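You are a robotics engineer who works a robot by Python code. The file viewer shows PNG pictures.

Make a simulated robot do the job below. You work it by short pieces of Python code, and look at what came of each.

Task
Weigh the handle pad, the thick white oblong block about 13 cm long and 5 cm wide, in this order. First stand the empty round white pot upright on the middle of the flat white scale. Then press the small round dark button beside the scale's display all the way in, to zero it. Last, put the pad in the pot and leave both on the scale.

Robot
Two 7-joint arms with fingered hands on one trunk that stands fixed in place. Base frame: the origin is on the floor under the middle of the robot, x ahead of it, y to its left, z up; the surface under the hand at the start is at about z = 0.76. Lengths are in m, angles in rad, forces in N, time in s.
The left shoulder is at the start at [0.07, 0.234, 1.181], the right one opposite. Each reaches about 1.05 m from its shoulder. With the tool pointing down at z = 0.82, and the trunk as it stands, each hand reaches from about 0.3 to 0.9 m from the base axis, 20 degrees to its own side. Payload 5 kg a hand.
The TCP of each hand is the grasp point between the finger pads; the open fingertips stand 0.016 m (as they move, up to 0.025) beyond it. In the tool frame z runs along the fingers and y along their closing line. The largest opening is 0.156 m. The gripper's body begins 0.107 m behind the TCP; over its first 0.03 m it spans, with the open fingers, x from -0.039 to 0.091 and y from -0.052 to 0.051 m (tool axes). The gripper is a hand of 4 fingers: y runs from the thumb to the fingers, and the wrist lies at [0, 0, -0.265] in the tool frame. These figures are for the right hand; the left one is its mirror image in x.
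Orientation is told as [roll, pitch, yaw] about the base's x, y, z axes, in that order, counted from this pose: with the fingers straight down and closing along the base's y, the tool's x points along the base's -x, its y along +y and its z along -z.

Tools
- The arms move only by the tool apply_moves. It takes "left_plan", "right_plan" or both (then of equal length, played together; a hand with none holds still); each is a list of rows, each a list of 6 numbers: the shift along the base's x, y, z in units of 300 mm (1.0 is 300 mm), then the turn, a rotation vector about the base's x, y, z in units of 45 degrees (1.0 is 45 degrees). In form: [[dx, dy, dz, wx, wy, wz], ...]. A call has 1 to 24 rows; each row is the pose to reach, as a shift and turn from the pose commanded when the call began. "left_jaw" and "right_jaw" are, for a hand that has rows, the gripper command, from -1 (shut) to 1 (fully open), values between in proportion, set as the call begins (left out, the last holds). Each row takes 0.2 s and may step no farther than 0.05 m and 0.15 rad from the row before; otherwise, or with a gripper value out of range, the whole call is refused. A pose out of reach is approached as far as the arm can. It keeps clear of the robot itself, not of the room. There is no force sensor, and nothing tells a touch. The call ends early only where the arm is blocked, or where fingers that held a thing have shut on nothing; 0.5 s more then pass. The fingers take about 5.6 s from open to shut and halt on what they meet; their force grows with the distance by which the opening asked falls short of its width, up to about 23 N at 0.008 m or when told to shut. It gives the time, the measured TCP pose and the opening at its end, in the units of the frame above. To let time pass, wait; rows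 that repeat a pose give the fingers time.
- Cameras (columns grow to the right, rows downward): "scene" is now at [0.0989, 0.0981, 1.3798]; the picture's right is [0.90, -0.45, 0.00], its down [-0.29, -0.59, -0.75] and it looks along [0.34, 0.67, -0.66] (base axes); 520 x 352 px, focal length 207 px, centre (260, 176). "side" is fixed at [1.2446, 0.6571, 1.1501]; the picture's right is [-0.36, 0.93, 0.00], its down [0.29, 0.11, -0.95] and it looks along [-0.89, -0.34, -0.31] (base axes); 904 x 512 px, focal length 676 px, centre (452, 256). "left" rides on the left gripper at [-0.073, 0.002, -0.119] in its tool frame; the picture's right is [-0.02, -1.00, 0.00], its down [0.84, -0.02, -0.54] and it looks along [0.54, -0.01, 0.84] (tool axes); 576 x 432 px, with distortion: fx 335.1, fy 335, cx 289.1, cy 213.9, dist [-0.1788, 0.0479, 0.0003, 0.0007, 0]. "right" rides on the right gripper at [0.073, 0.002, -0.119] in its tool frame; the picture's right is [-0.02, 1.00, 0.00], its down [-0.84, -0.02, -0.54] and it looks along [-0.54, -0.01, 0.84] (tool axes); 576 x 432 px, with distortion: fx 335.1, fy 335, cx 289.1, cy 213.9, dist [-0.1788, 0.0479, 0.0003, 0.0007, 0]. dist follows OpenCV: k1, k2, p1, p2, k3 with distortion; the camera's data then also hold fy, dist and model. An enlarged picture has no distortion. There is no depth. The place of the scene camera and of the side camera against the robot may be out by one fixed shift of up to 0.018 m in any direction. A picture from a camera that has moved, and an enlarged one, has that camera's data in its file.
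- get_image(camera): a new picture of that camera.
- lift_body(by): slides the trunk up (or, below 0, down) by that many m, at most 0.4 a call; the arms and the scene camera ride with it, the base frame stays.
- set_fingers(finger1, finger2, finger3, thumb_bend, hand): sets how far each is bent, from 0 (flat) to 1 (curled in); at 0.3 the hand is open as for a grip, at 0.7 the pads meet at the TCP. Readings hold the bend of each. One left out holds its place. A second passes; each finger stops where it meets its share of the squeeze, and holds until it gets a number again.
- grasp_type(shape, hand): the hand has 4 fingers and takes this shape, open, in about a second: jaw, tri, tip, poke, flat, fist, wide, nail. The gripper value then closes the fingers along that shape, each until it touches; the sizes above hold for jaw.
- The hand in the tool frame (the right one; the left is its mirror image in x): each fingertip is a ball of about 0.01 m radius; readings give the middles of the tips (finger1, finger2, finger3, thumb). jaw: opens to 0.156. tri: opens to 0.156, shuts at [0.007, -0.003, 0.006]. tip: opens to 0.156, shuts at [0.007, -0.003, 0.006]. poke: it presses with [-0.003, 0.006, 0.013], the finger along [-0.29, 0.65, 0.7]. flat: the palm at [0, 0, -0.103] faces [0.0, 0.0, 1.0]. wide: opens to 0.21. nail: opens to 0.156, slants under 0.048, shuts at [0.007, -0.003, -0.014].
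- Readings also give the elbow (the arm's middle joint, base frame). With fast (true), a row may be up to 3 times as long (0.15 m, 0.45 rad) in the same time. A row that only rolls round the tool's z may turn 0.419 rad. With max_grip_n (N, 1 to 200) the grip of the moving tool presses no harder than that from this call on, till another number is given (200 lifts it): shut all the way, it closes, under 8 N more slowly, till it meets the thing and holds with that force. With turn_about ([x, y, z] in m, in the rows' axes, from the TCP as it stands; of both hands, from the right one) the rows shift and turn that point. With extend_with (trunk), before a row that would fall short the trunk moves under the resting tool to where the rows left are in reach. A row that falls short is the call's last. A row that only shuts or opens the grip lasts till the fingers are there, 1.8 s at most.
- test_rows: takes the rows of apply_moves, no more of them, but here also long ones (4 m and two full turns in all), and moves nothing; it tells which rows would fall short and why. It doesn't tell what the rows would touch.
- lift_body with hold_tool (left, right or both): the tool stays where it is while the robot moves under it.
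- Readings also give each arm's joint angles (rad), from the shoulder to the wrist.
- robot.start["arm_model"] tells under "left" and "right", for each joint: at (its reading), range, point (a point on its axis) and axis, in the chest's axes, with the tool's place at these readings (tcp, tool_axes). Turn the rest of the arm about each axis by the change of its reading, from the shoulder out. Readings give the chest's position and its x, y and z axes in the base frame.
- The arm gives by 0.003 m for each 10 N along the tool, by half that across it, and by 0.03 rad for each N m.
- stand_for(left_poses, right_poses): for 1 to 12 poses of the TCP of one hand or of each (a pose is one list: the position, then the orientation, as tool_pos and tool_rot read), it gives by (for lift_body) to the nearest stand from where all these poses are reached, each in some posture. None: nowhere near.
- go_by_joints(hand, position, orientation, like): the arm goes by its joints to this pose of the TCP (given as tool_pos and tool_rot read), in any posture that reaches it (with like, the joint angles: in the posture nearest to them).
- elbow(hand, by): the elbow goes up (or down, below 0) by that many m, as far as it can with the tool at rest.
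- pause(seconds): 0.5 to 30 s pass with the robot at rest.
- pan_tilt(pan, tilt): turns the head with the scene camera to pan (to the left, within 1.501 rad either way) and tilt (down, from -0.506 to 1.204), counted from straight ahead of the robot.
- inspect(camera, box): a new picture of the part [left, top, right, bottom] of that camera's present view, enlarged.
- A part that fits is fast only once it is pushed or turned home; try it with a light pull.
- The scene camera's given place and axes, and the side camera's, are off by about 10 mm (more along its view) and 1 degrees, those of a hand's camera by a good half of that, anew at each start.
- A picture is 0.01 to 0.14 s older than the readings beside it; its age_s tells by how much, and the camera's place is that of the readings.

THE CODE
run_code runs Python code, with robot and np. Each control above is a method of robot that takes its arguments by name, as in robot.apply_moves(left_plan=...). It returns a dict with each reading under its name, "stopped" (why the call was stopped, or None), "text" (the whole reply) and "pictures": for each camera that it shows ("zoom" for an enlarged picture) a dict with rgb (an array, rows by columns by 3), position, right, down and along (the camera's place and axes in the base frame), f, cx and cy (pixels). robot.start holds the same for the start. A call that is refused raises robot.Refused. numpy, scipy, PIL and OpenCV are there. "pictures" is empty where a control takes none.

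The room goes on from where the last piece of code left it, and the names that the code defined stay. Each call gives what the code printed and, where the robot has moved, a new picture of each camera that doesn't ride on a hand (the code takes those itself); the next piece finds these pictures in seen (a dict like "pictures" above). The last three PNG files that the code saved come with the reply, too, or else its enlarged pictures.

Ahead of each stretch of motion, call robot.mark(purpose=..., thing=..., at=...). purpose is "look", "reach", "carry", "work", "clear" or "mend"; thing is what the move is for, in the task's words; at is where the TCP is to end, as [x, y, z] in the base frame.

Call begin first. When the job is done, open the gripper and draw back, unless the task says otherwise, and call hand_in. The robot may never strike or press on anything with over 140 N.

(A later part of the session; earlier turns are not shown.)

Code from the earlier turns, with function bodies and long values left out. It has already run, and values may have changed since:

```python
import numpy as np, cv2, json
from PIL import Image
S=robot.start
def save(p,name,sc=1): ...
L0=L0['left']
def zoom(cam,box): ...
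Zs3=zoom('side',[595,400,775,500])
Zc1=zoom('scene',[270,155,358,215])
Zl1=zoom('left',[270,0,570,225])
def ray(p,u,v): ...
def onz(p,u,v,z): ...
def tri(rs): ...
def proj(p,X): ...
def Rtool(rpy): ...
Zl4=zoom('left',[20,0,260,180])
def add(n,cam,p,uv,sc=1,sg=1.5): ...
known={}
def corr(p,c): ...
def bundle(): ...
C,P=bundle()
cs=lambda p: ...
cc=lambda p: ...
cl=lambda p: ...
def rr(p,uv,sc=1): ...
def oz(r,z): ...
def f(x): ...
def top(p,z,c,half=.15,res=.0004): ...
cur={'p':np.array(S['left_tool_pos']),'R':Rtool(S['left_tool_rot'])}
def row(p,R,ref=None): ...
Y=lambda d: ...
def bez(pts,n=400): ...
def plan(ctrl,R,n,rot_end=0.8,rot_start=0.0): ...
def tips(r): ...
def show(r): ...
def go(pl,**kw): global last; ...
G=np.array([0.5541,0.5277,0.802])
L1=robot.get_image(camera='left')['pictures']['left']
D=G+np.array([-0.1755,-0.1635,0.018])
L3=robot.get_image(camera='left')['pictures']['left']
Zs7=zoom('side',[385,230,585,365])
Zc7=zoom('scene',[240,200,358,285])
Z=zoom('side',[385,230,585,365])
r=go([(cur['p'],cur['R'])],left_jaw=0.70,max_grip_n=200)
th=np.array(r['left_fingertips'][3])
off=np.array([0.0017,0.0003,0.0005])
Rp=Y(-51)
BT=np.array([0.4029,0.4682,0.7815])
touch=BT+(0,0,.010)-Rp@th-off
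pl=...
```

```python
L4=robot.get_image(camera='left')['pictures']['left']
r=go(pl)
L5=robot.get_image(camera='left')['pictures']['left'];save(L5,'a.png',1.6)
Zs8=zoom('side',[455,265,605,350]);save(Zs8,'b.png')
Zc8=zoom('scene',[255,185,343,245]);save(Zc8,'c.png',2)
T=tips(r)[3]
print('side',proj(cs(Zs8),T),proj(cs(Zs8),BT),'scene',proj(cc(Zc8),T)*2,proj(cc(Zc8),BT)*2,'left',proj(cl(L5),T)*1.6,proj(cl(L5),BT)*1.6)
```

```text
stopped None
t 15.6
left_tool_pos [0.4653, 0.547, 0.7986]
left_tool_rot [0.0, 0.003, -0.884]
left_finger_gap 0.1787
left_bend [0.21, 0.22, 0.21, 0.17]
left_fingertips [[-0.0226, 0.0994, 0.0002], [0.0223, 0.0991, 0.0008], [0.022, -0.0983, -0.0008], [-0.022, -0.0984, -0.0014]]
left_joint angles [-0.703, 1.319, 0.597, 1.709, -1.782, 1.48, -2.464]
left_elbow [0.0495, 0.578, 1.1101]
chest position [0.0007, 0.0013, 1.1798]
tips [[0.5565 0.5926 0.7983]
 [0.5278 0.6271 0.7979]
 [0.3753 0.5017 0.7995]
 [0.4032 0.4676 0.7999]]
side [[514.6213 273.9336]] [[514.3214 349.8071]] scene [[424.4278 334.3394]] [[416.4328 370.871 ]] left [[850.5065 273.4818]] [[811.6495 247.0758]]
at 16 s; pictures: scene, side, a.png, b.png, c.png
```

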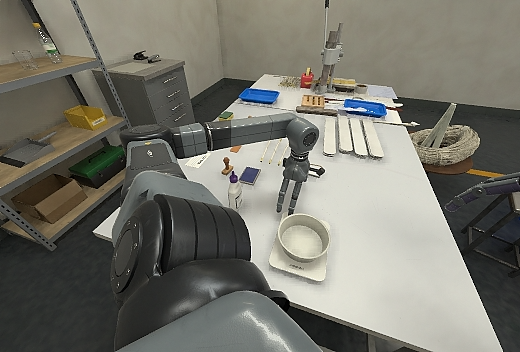

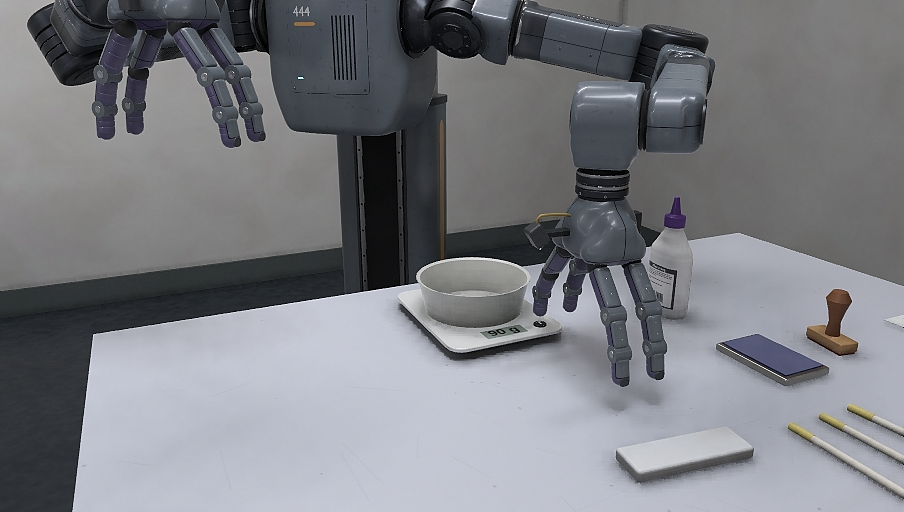

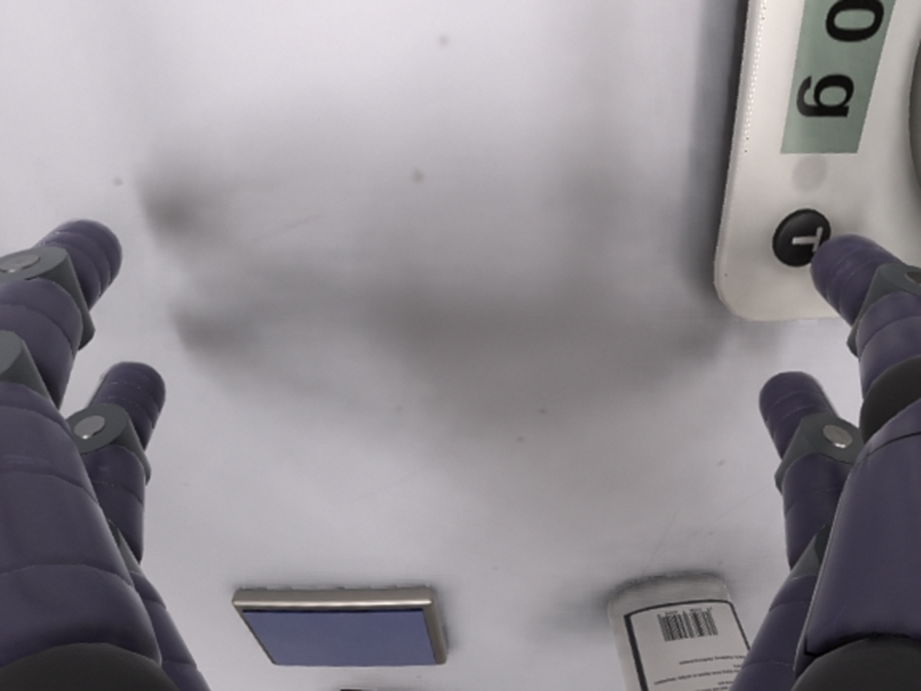

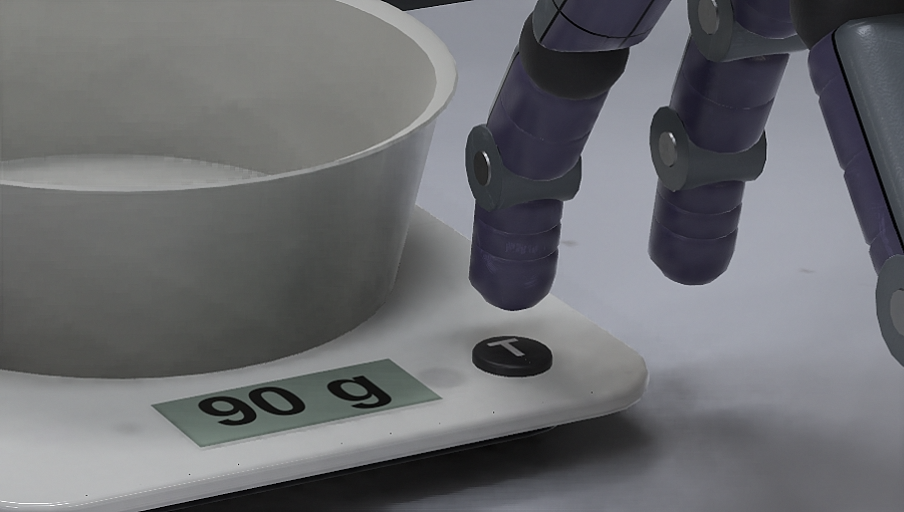

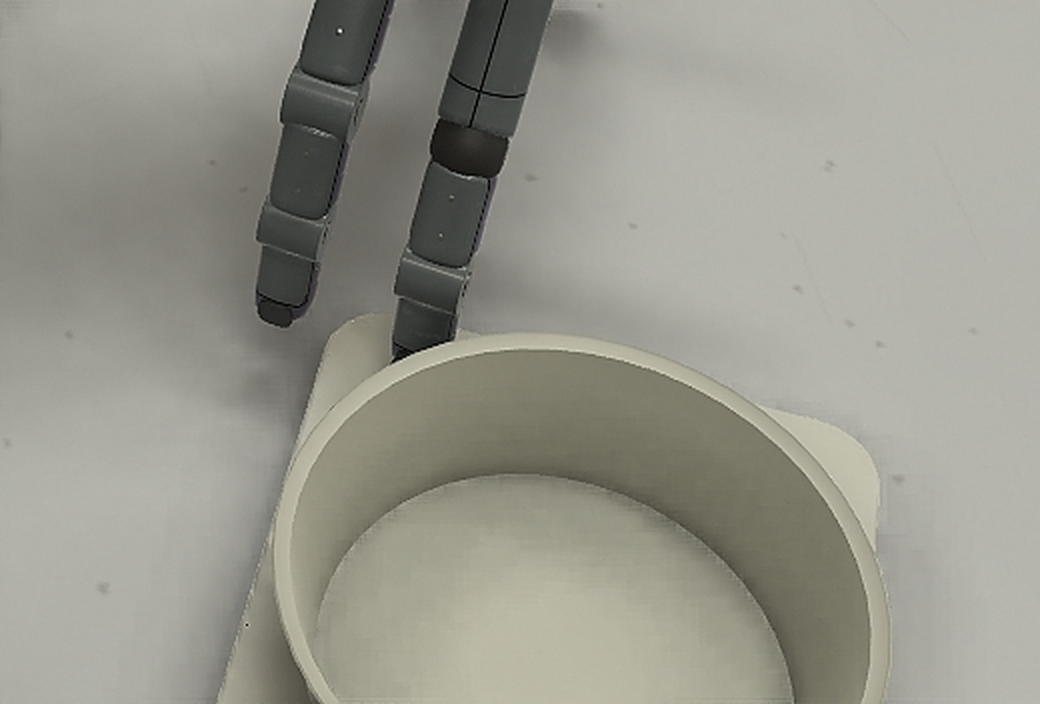

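```python
Zl8=zoom('left',[436,70,576,210]);save(Zl8,'a.png',1.6)
print(proj(cl(Zl8),T)*1.6,proj(cl(Zl8),BT)*1.6)
print('btn',tri([rr(cl(L5),(801,238),1.6),rr(cs(Zs8),(512,351))]))
print('btn',tri([rr(cl(L5),(801,238),1.6),rr(cl(L1),(729,526),1.6),rr(cl(Zl1),(298,338),1.6)]))
print('d2',tri([rr(cl(L5),(858,152),1.6),rr(cs(Zs8),(390,359))]),P['d2'])
print('thumb',tri([rr(cl(L5),(850,272),1.6),rr(cs(Zs8),(513,268))]),T)
```

```text
[[582.543  512.4375]] [[453.3356 439.8636]]
btn (array([0.4107, 0.4696, 0.7846]), [0.0001, 0.0001])
btn (array([0.403 , 0.4682, 0.7778]), [0.0017, 0.0011, 0.0011])
d2 (array([0.4173, 0.4434, 0.7813]), [0.0001, 0.0001]) [0.4126 0.442  0.7792]
thumb (array([0.4066, 0.4681, 0.8028]), [0.0001, 0.0001]) [0.4032 0.4676 0.7999]
at 16 s; pictures: a.png
```

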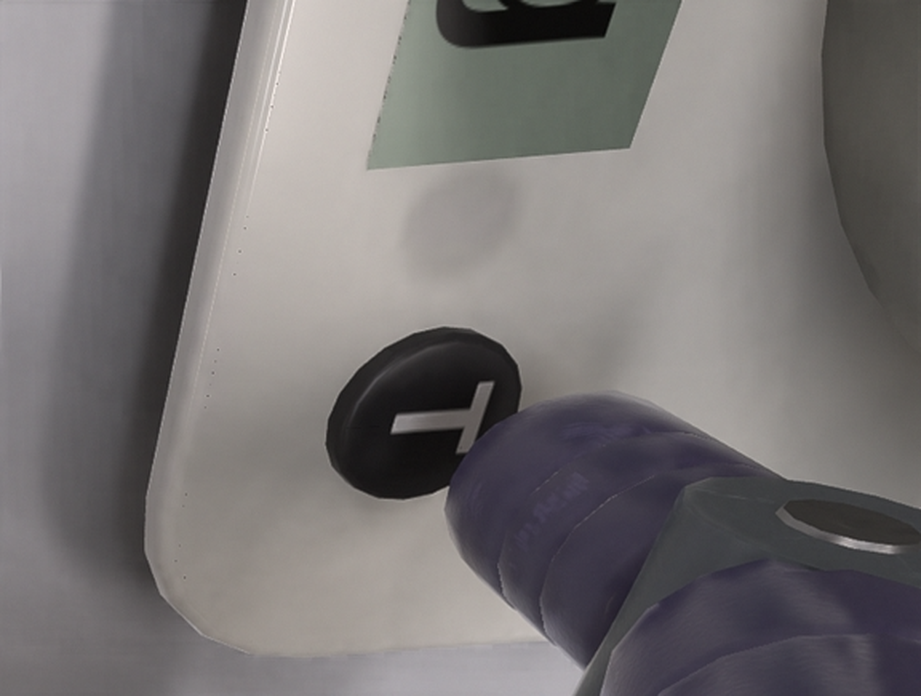

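```python
pe=cur['p']+(0.0015,0.0003,-0.015)
robot.mark(purpose='work',thing="the small round dark button beside the scale's display",at=(pe+off).tolist())
r=go(plan([pe+(0,0,.012),pe+(0,0,.008),pe],Rp,5))
Zs9=zoom('side',[455,265,605,350]);save(Zs9,'b.png')
Zl9=zoom('left',[436,70,576,210]);save(Zl9,'a.png',1.6)
```

```text
stopped None
t 17.0
left_tool_pos [0.4656, 0.546, 0.7842]
left_tool_rot [-0.005, 0.002, -0.885]
left_finger_gap 0.1782
left_bend [0.21, 0.22, 0.21, 0.17]
left_fingertips [[-0.0226, 0.0994, 0.0002], [0.0223, 0.0991, 0.0008], [0.022, -0.0983, -0.0008], [-0.023, -0.0985, 0.0]]
left_joint angles [-0.7, 1.333, 0.557, 1.689, -1.768, 1.443, -2.464]
left_elbow [0.0511, 0.5787, 1.1143]
chest position [0.0006, 0.0012, 1.1798]
tips [[0.5568 0.5915 0.7835]
 [0.5282 0.626  0.7829]
 [0.3756 0.5008 0.7855]
 [0.4039 0.4658 0.7846]]
at 17 s; pictures: scene, side, b.png, a.png
```

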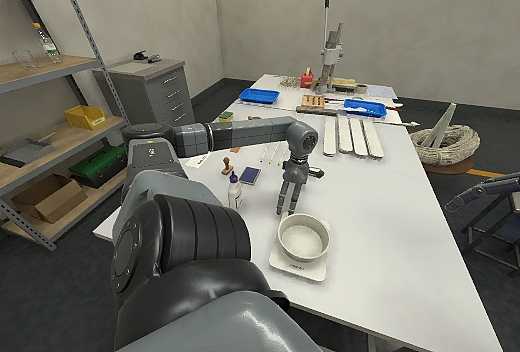

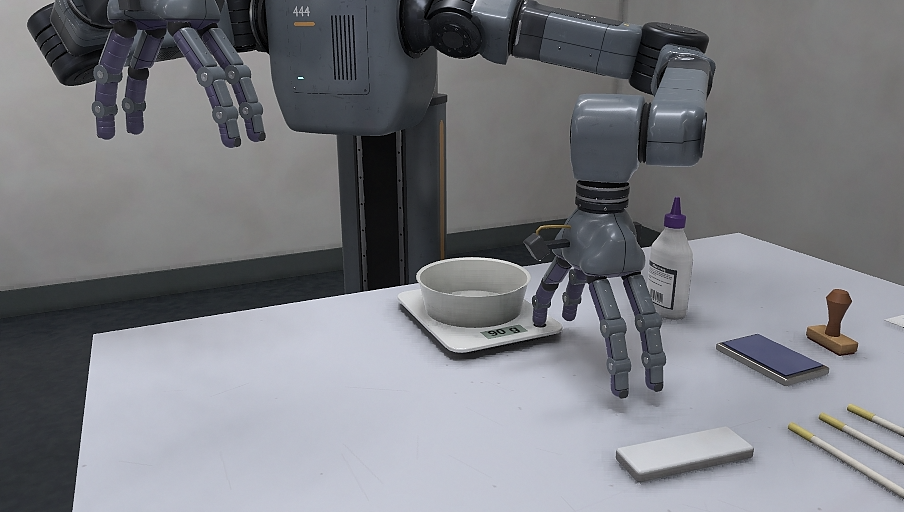

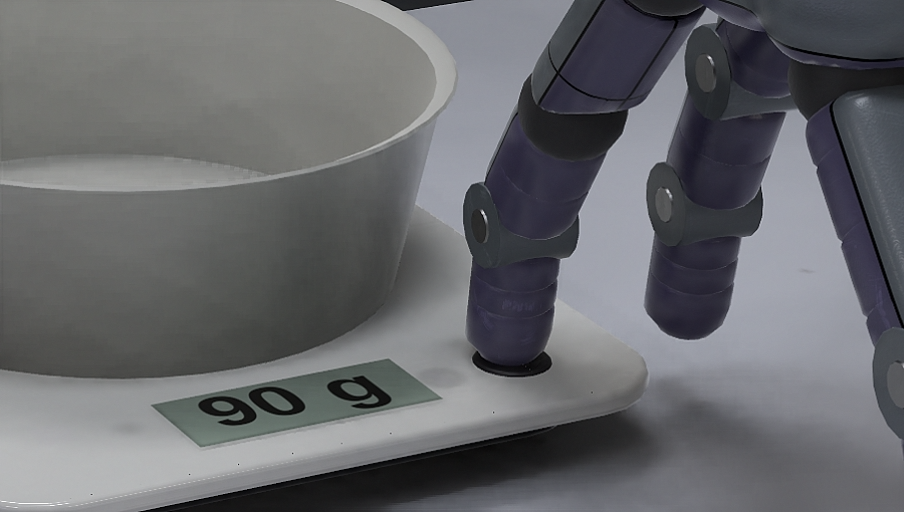

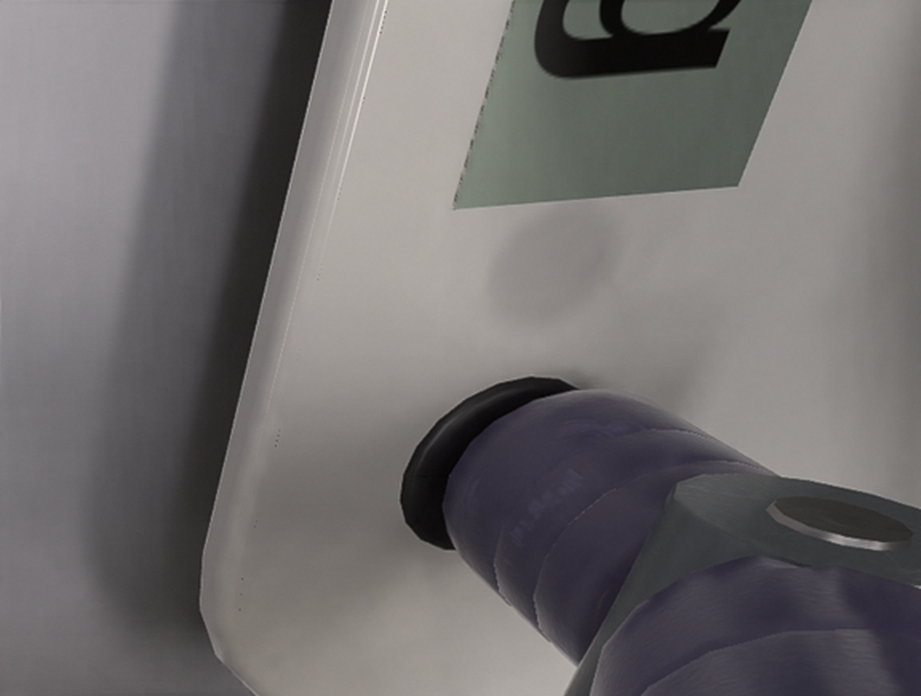

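```python
pe=cur['p']+(0,0,-0.0025)
robot.mark(purpose='work',thing="the small round dark button beside the scale's display",at=(pe+off).tolist())
r=go(plan([pe],Rp,2))
Zs10=zoom('side',[455,265,605,350]);save(Zs10,'b.png')
Zl10=zoom('left',[436,70,576,210]);save(Zl10,'a.png',1.6)
im=np.hstack([z['rgb'][290:400,450:580] for z in (Zs8,Zs9,Zs10)]);Image.fromarray(im).resize((1170,330),Image.LANCZOS).save('c.png')
```

```text
stopped None
t 17.6
left_tool_pos [0.4668, 0.5459, 0.785]
left_tool_rot [-0.01, 0.002, -0.884]
left_finger_gap 0.1797
left_bend [0.21, 0.22, 0.21, 0.16]
left_fingertips [[-0.0226, 0.0994, 0.0002], [0.0223, 0.0991, 0.0008], [0.022, -0.0983, -0.0008], [-0.0223, -0.1006, -0.0007]]
left_joint angles [-0.696, 1.34, 0.546, 1.682, -1.759, 1.438, -2.466]
left_elbow [0.0535, 0.579, 1.1138]
chest position [0.0004, 0.001, 1.1799]
tips [[0.558  0.5914 0.7838]
 [0.5293 0.626  0.7833]
 [0.3768 0.5006 0.7868]
 [0.4032 0.4649 0.7867]]
at 18 s; pictures: scene, side, b.png, a.png, c.png
```

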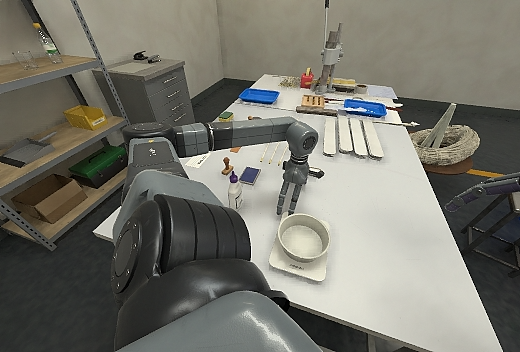

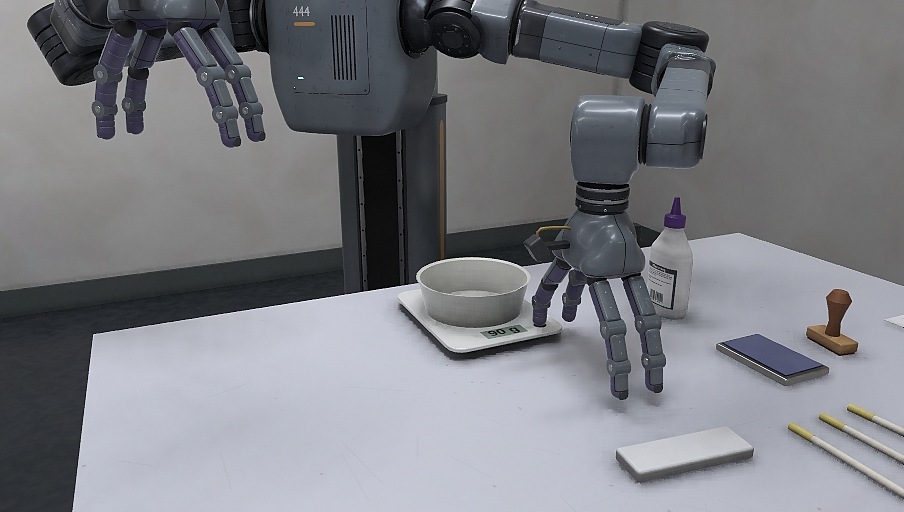

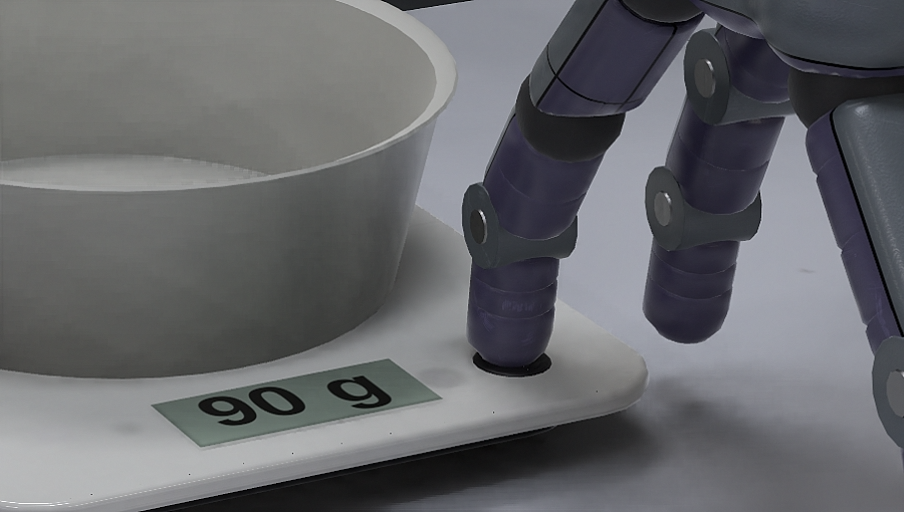

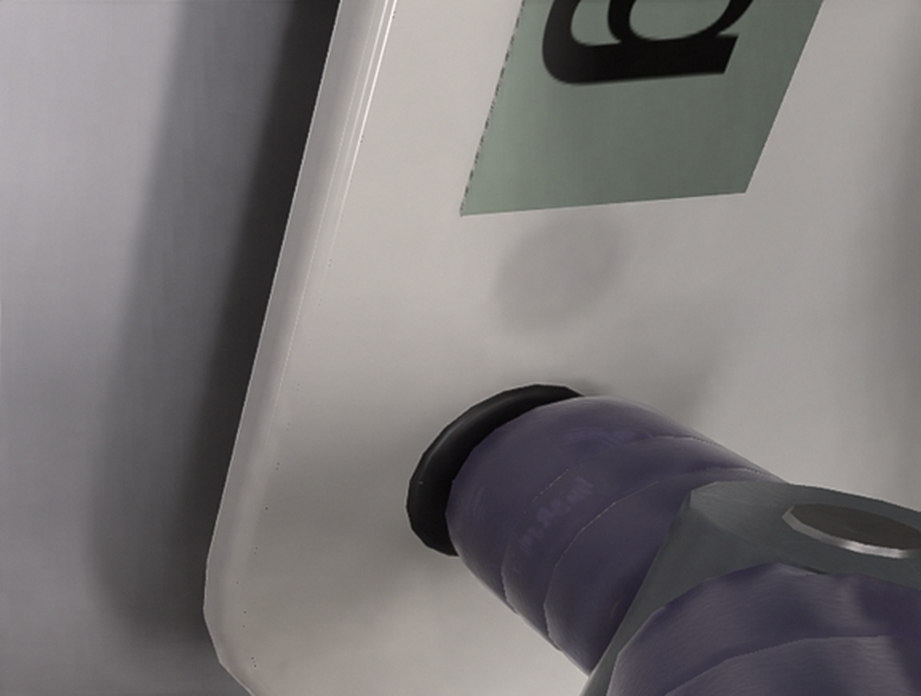

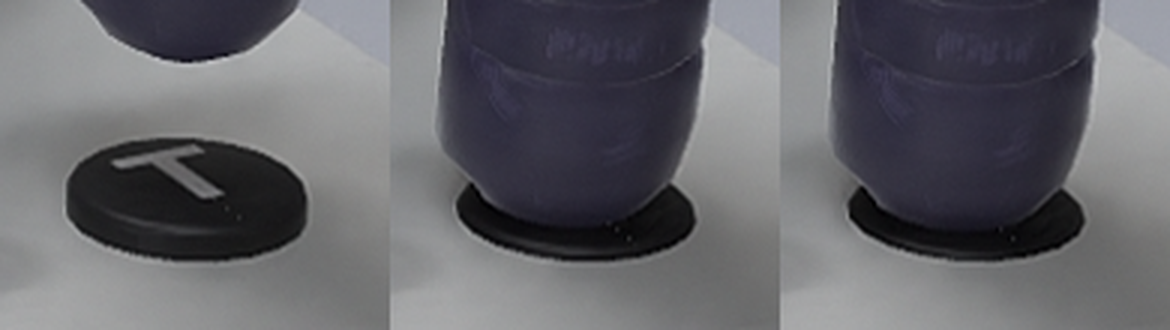

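```python
pe=cur['p']+(0.002,0.003,0.03)
robot.mark(purpose='clear',thing="the small round dark button beside the scale's display",at=(pe+off).tolist())
r=go(plan([cur['p']+(0,0,.02),pe],Rp,4))
Zs11=zoom('side',[455,265,605,350]);save(Zs11,'b.png')
L6=robot.get_image(camera='left')['pictures']['left'];save(L6,'a.png',1.6)
print(cur['p'])
```

```text
stopped None
t 18.9
left_tool_pos [0.4693, 0.5513, 0.8117]
left_tool_rot [0.0, 0.002, -0.885]
left_finger_gap 0.1781
left_bend [0.21, 0.22, 0.21, 0.18]
left_fingertips [[-0.0226, 0.0994, 0.0002], [0.0223, 0.0991, 0.0008], [0.022, -0.0983, -0.0008], [-0.022, -0.0996, 0.0002]]
left_joint angles [-0.689, 1.321, 0.613, 1.7, -1.777, 1.508, -2.473]
left_elbow [0.0472, 0.5762, 1.1094]
chest position [0.0008, 0.0014, 1.1798]
tips [[0.5605 0.5968 0.8115]
 [0.5319 0.6313 0.8109]
 [0.3793 0.5061 0.8125]
 [0.4062 0.4712 0.8115]]
[0.4673 0.5502 0.8121]
at 19 s; pictures: scene, side, b.png, a.png
```

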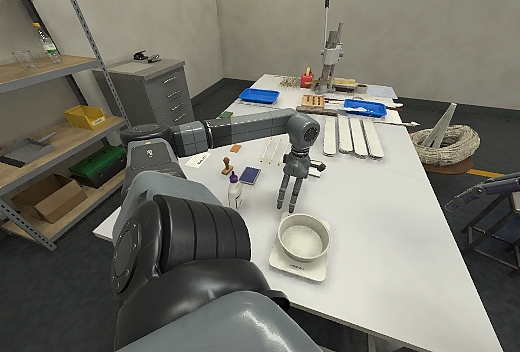

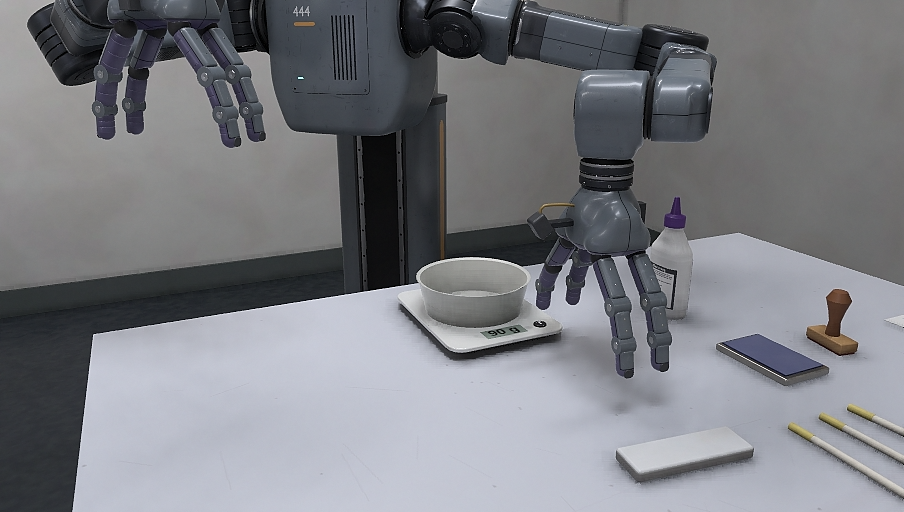

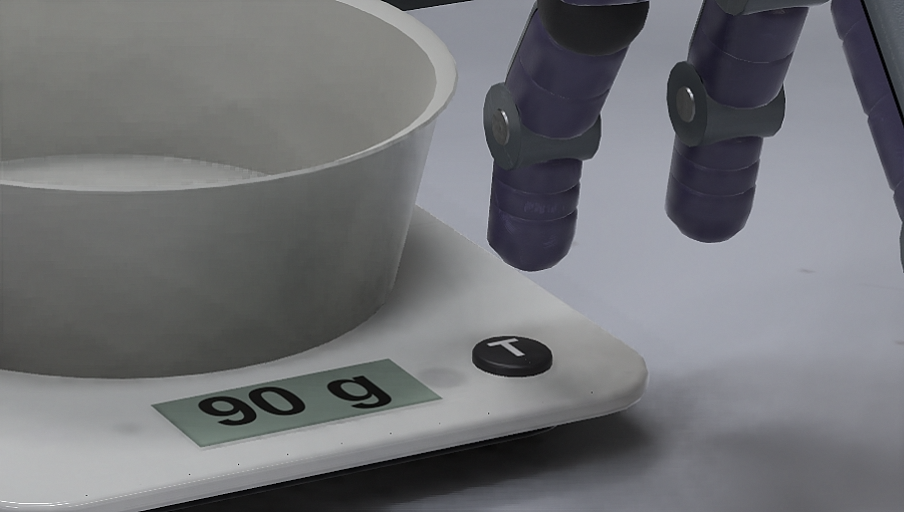

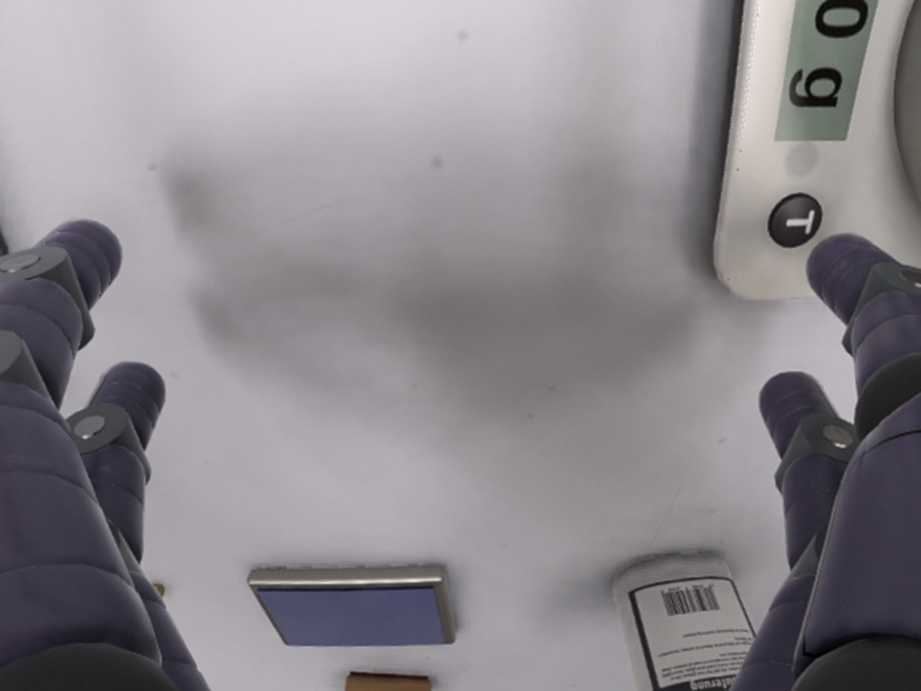

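```python
r=robot.pause(seconds=1.5)
Zs12=zoom('side',[455,265,605,350]);save(Zs12,'b.png')
```

```text
at 20 s; pictures: scene, side, b.png
```

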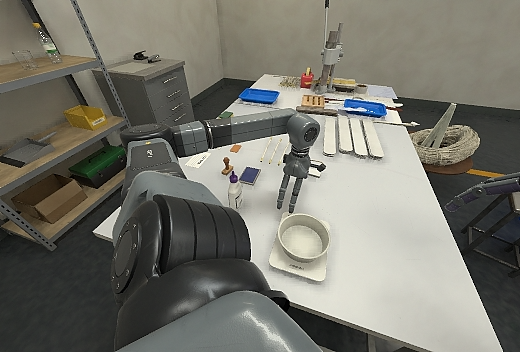

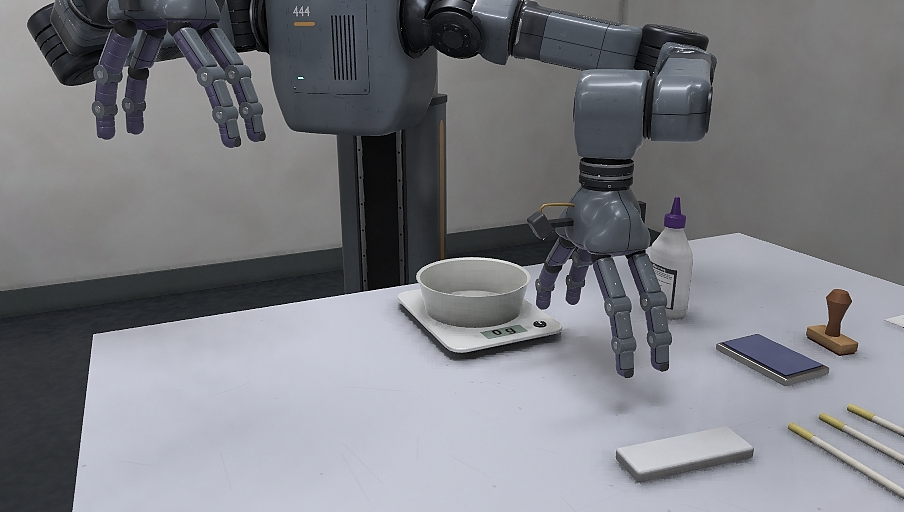

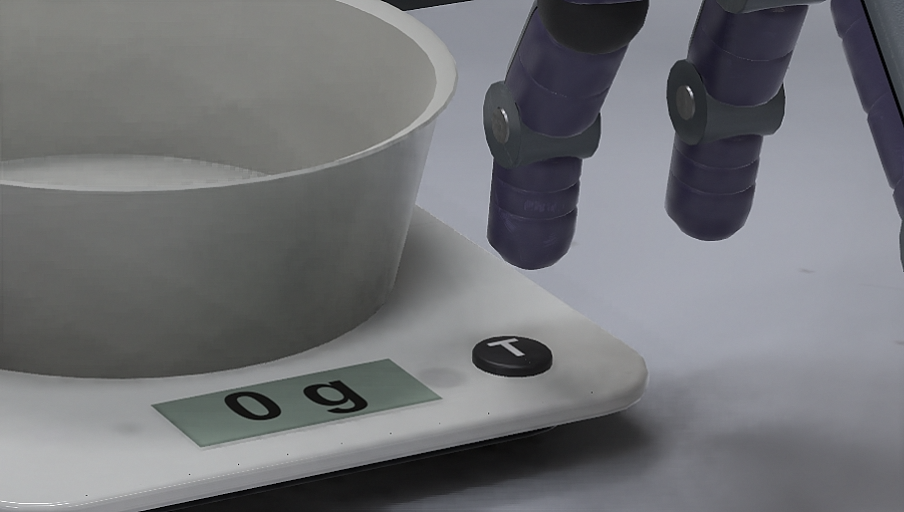

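```python
off=np.array([0.0017,0.0003,0.0])
PD=np.array([0.6266,0.6658,0.787])
robot.mark(purpose='reach',thing='the handle pad',at=PD.tolist())
H=PD-off+(0,0,.025)
r=go(plan([cur['p']+(.04,.035,.025),H+(0,0,.04),H],Rp,16),left_jaw=-0.30)
L7=robot.get_image(camera='left')['pictures']['left'];save(L7,'a.png',1.6)
Zs13=zoom('side',[560,350,820,500]);save(Zs13,'b.png')
Zc13=zoom('scene',[265,135,353,195]);save(Zc13,'c.png',2)
```

```text
stopped None
t 24.0
left_tool_pos [0.6268, 0.6665, 0.8122]
left_tool_rot [0.0, 0.002, -0.885]
left_finger_gap 0.0729
left_bend [0.51, 0.51, 0.51, 0.51]
left_fingertips [[-0.0222, 0.0453, 0.0062], [0.0215, 0.0463, 0.0061], [0.0225, -0.0461, 0.006], [-0.0213, -0.0457, 0.0062]]
left_joint angles [-1.161, 2.093, 0.426, 0.874, -0.866, 1.155, -2.906]
left_elbow [0.2543, 0.5337, 1.2305]
chest position [0.0007, 0.0006, 1.1811]
tips [[0.6759 0.678  0.806 ]
 [0.649  0.7125 0.8061]
 [0.5769 0.6547 0.8062]
 [0.6049 0.6211 0.806 ]]
at 24 s; pictures: scene, side, a.png, b.png, c.png
```

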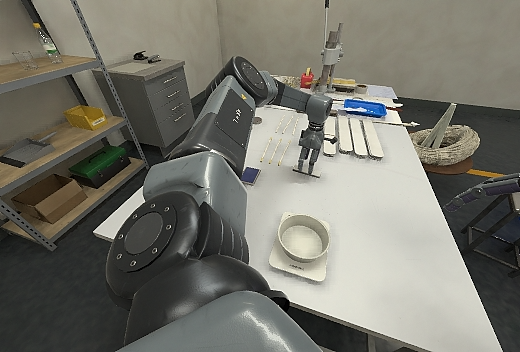

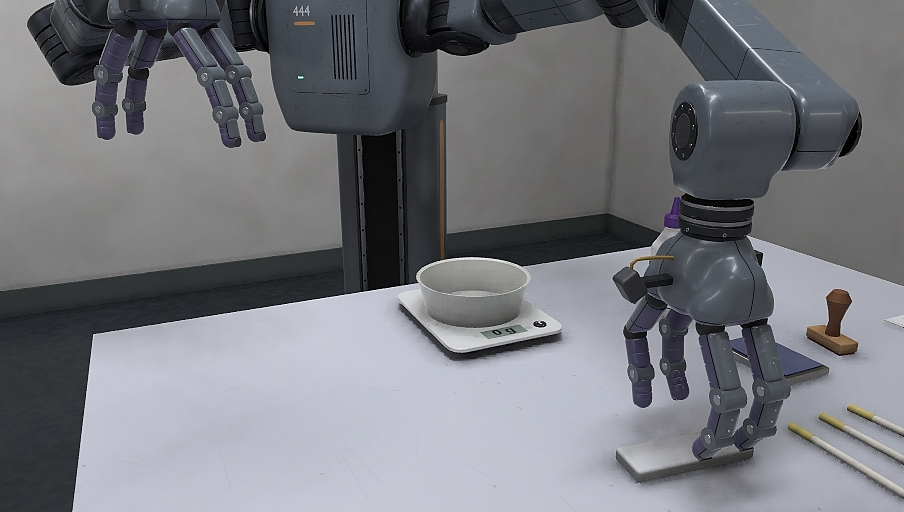

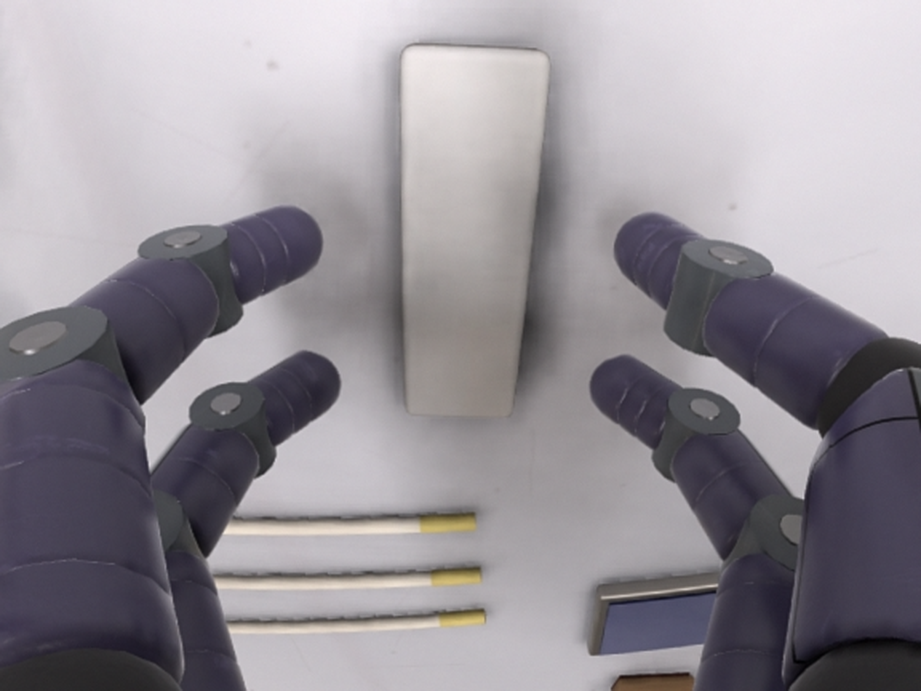

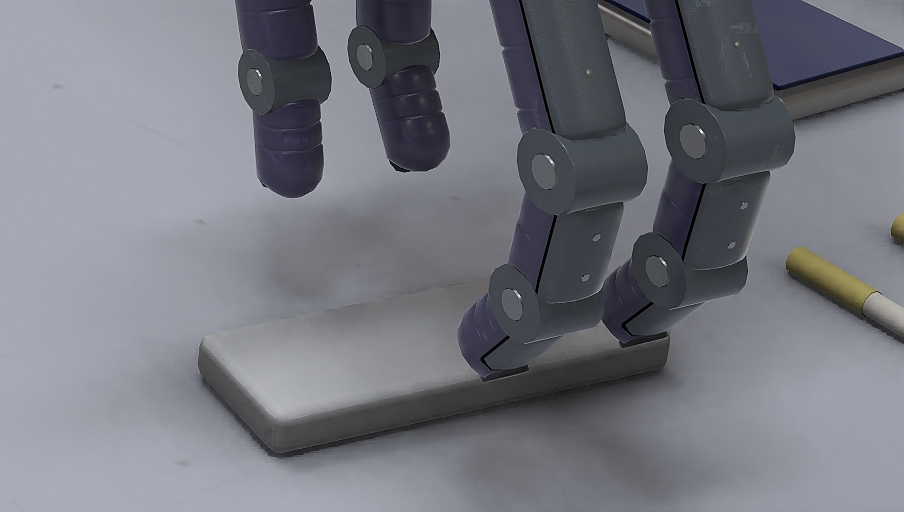

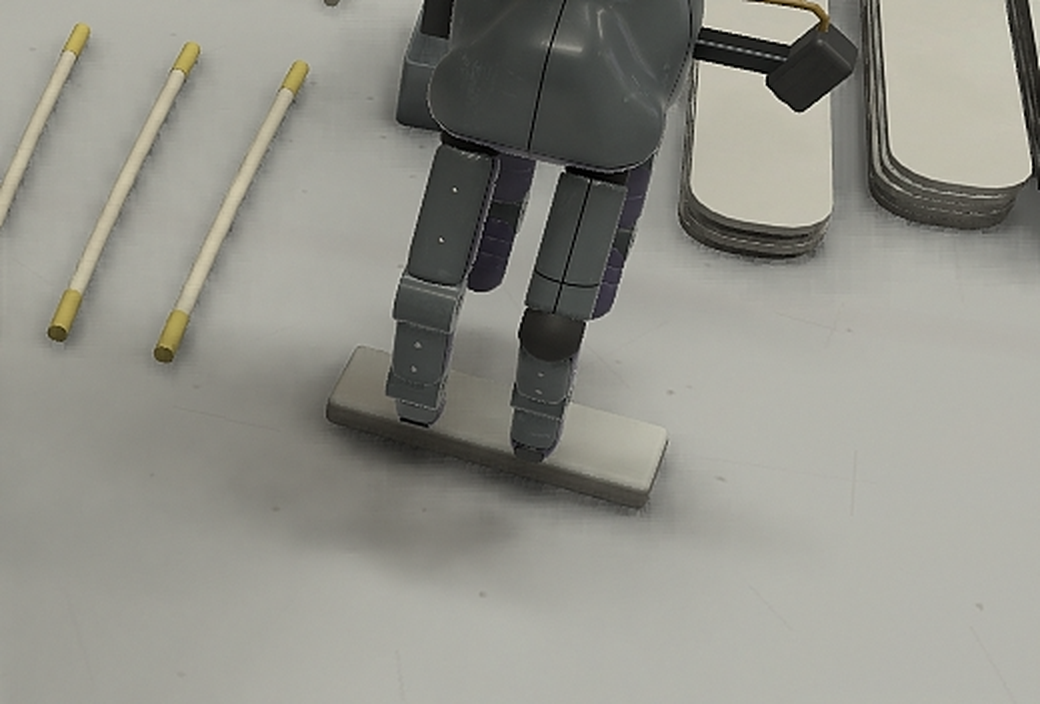

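```python
def totool(r,reading):
    Rm=Rtool(reading['left_tool_rot']);p=np.array(reading['left_tool_pos'])
    return Rm.T@(r[0]-p),Rm.T@r[1]
def ox(r,x): return r[0]+r[1]*(x-r[0][0])/r[1][0]
r7=last
print('cam in tool',totool(rr(cl(L7),(460,340),1.6),r7)[0])
for nm,uv,x in (('f1 dip',(183,238),-.034),('f1 pip',(38,338),-.034),('f2 dip',(226,404),.010),('th dip',(728,256),-.034),('f3 dip',(704,409),.010),('f3 pip',(795,528),.010)):
    print(nm,ox(totool(rr(cl(L7),uv,1.6),r7),x))
print('open')
for nm,uv,x in (('f1 dip',(78,251),-.034),('f1 pip',(8,349),-.034),('f2 dip',(135,413),.010),('th dip',(858,265),-.034),('f3 dip',(791,419),.010)):
    print(nm,ox(totool(rr(cl(L0),uv,1.6),S),x))
for nm,a,b in (('f1 dip',(183,238),(511,303)),('f1 pip',(38,338),(543,171)),('f2 dip',(226,404),(657,270)),('th dip',(728,256),(254,81)),('f3 dip',(704,409),(364,56))):
    print(nm,tri([totool(rr(cl(L7),a,1.6),r7),totool(rr(cs(Zs13),b),r7)]))
Zl13=zoom('left',[130,15,460,275])
Image.fromarray(top(cl(Zl13),.771,(.6266,.6658),.08,.0002)).save('a.png')
Image.fromarray(top(cc(Zc13),.771,(.6266,.6658),.08,.0002)).save('b.png')
print('k',tri([rr(cl(L7),(486,617),1.6),rr(cl(Zl4),(296,174),1.6)]),tri([rr(cl(L7),(482,575),1.6),rr(cl(Zl4),(360,69),1.6)]),P['k1'],P['k2'])
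```

```text
cam in tool [-0.0741  0.0053 -0.1175]
f1 dip [-0.034   0.0611 -0.0178]
f1 pip [-0.034   0.0679 -0.0563]
f2 dip [ 0.01    0.0611 -0.0177]
th dip [-0.034  -0.0503 -0.0217]
f3 dip [ 0.01   -0.0593 -0.017 ]
f3 pip [ 0.01   -0.0652 -0.0552]
open
f1 dip [-0.034   0.0815 -0.0242]
f1 pip [-0.034   0.0701 -0.06  ]
f2 dip [ 0.01    0.0831 -0.0228]
th dip [-0.034  -0.082  -0.0226]
f3 dip [ 0.01   -0.0829 -0.0215]
f1 dip (array([-0.033 ,  0.0622, -0.0162]), [0.0004, 0.0004])
f1 pip (array([-0.0338,  0.068 , -0.0564]), [0.0002, 0.0002])
f2 dip (array([ 0.0115,  0.0621, -0.0163]), [0.0002, 0.0002])
th dip (array([-0.0336, -0.0507, -0.021 ]), [0.0002, 0.0002])
f3 dip (array([ 0.0099, -0.059 , -0.0175]), [0.0003, 0.0003])
k (array([0.4688, 0.8309, 0.7645]), [0.0004, 0.0004]) (array([0.4997, 0.8002, 0.7632]), [0.0004, 0.0004]) [0.4686 0.8303 0.7648] [0.4995 0.799  0.7648]
at 24 s; pictures: a.png, b.png
```

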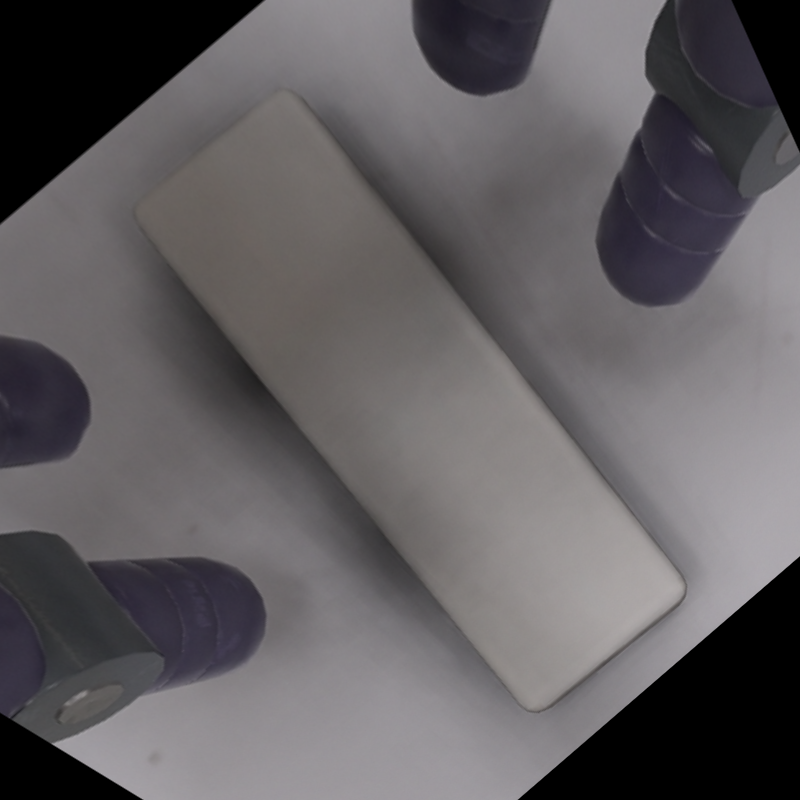

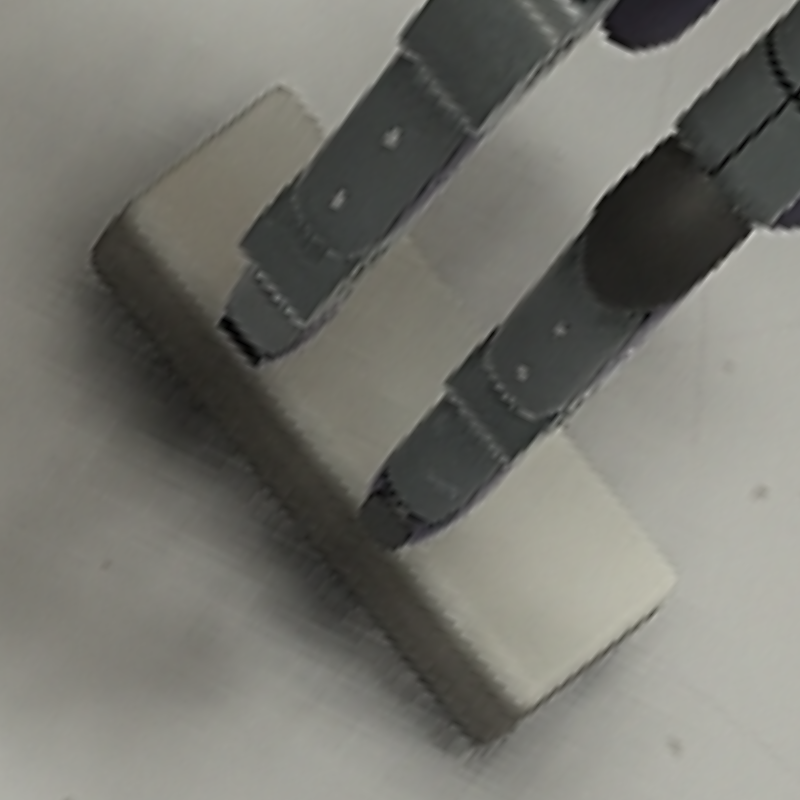

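```python
T7=tips(r7)
print(proj(cs(Zs13),T7))
for i,uv in ((3,(290,164)),(2,(417,140)),(0,(492,343))):
    known['M%d'%i]=T7[i];add('M%d'%i,'side',Zs13,uv,1,2.5)
known['M1']=T7[1]
for i,uv in enumerate([(285,242),(312,379),(618,382),(651,248)]): add('M%d'%i,'left',L7,uv,1.6,2)
known['N3']=np.array([0.4032,0.4676,0.7999]);add('N3','side',Zs8,(513,268),1,3);add('N3','left',L5,(848,270),1.6,3)
known['N2']=np.array([0.3753,0.5017,0.7995]);add('N2','side',Zs8,(692,244),1,3);add('N2','left',L5,(790,400),1.6,3)
add('btn','left',L5,(803,239),1.6,3);add('d2','left',L5,(858,152),1.6,3)
add('btn','left',L6,(796,222),1.6,3);add('d2','left',L6,(847,140),1.6,3)
add('btn','left',L1,(730,527),1.6,2);add('d2','left',L1,(783,492),1.6,2);add('d3','left',L1,(845,373),1.6,2)
add('k1','left',L7,(486,617),1.6,2);add('k2','left',L7,(482,575),1.6,2);add('i4','left',L7,(609,604),1.6,2)
add('i4','left',L5,(243,612),1.6,2);add('i1','left',L5,(423,610),1.6,2)
Cold=C
C,P=bundle()
Image.fromarray(top(cl(Zl13),.770,(.6266,.6658),.08,.0002)).save('a.png')
print([oz(rr(cs(Zs3),uv),.760) for uv in [(103,303),(222,423),(795,293)]])
print('pad',tri([rr(cs(Zs3),(661,136)),rr(cc(Zc1),(270,163),2)]),tri([rr(cs(Zs3),(797,240)),rr(cc(Zc1),(302,109),2)]),tri([rr(cs(Zs3),(222,373)),rr(cc(Zc1),(610,194),2)]))
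print('spot',tri([rr(cl(L7),(272,65),1.6),rr(cs(Zs13),(183,463)),rr(cc(Zc13),(721,479),2)]),tri([rr(cl(L7),(733,207),1.6),rr(cs(Zs13),(201,222)),rr(cc(Zc13),(482,594),2)]))
```

```text
[[491.544  336.1609]
 [632.9853 306.7254]
 [417.2946 139.7447]
 [291.7947 165.1789]]
cost 31.290795186112927 125
{'side': array([-0.0006, -0.008 ,  0.0097, -0.0012,  0.0055,  0.0028]), 'scene': array([-0.0102, -0.0034, -0.0082,  0.0004,  0.0094, -0.0022]), 'left': array([-0.0029,  0.0007,  0.0013,  0.0064,  0.0061,  0.0015])}
L0 [0.4379 0.669  1.0698] [0.0007 0.0006 0.0006] [-0.0004  0.0003  0.0007]
L1 [0.3936 0.6689 1.0703] [0.0007 0.0007 0.0007] [-0.0002 -0.0004  0.0003]
L2 [0.3936 0.4932 1.0696] [0.0007 0.0006 0.0006] [-0.0006 -0.0006  0.0003]
L3 [0.4381 0.4926 1.07  ] [0.0007 0.0006 0.0006] [-0.0004 -0.001  -0.0002]
M0 [0.6769 0.6787 0.8055] [0.0006 0.0006 0.0007] [ 0.001   0.0007 -0.0005]
M1 [0.6485 0.7118 0.8057] [0.0006 0.0008 0.0009] [-0.0005 -0.0006 -0.0004]
M2 [0.5778 0.6543 0.8057] [0.0007 0.0005 0.0007] [ 0.0009 -0.0004 -0.0006]
M3 [0.6051 0.6202 0.8059] [0.0007 0.0005 0.0007] [ 0.0002 -0.0009 -0.    ]
N2 [0.3754 0.5018 0.7998] [0.0009 0.0006 0.0007] [0.0001 0.0001 0.0003]
N3 [0.4032 0.4673 0.8002] [0.0008 0.0005 0.0007] [-0.     -0.0003  0.0003]
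R0 [0.5892 0.1713 1.0465] [0.0009 0.0008 0.0007] [ 0.     -0.0001  0.0003]
R1 [0.6329 0.1706 1.0465] [0.0009 0.0008 0.0007] [ 0.0001 -0.0002  0.0003]
R2 [ 0.6334 -0.0023  1.0468] [0.0009 0.0009 0.0007] [ 0.0003 -0.0002 -0.0002]
R3 [ 0.589  -0.0024  1.0471] [0.0009 0.0009 0.0007] [ 0.0003 -0.0002 -0.0007]
btn [0.4037 0.4682 0.7799] [0.0008 0.0005 0.0008] 
c1 [-0.2431  0.7356  0.7584] [0.0023 0.0021 0.0019] 
d1 [0.4555 0.3997 0.7784] [0.0008 0.0005 0.0006] 
d2 [0.4131 0.442  0.7783] [0.0007 0.0005 0.0006] 
d3 [0.4716 0.416  0.7785] [0.0007 0.0005 0.0006] 
g [0.253  0.6223 0.9354] [0.0007 0.0007 0.0007] 
i1 [0.3619 0.7005 0.7718] [0.0008 0.0007 0.0007] 
i2 [0.3166 0.7454 0.7718] [0.0009 0.0008 0.0007] 
i3 [0.3854 0.8148 0.7717] [0.001  0.0008 0.0007] 
i4 [0.43   0.7697 0.7718] [0.0009 0.0007 0.0007] 
k1 [0.4693 0.8314 0.7646] [0.001  0.001  0.0011] 
k2 [0.5004 0.8    0.7646] [0.0009 0.001  0.0011] 
s1 [0.4242 0.3433 0.7783] [0.001  0.0007 0.0006] 
s2 [0.4678 0.3984 0.7784] [0.0009 0.0007 0.0006] 
[array([0.6509, 0.6033, 0.76  ]), array([0.6806, 0.6288, 0.76  ]), array([0.6004, 0.7291, 0.76  ])]
pad (array([0.5716, 0.7037, 0.7725]), [0.0002, 0.0002]) (array([0.6028, 0.7275, 0.773 ]), [0.0002, 0.0002]) (array([0.6824, 0.6281, 0.772 ]), [0.0002, 0.0002])
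spot (array([0.7047, 0.6241, 0.7638]), [0.0314, 0.0185, 0.0174]) (array([0.5689, 0.5932, 0.76  ]), [0.0005, 0.0001, 0.0004])
at 24 s; pictures: a.png
```

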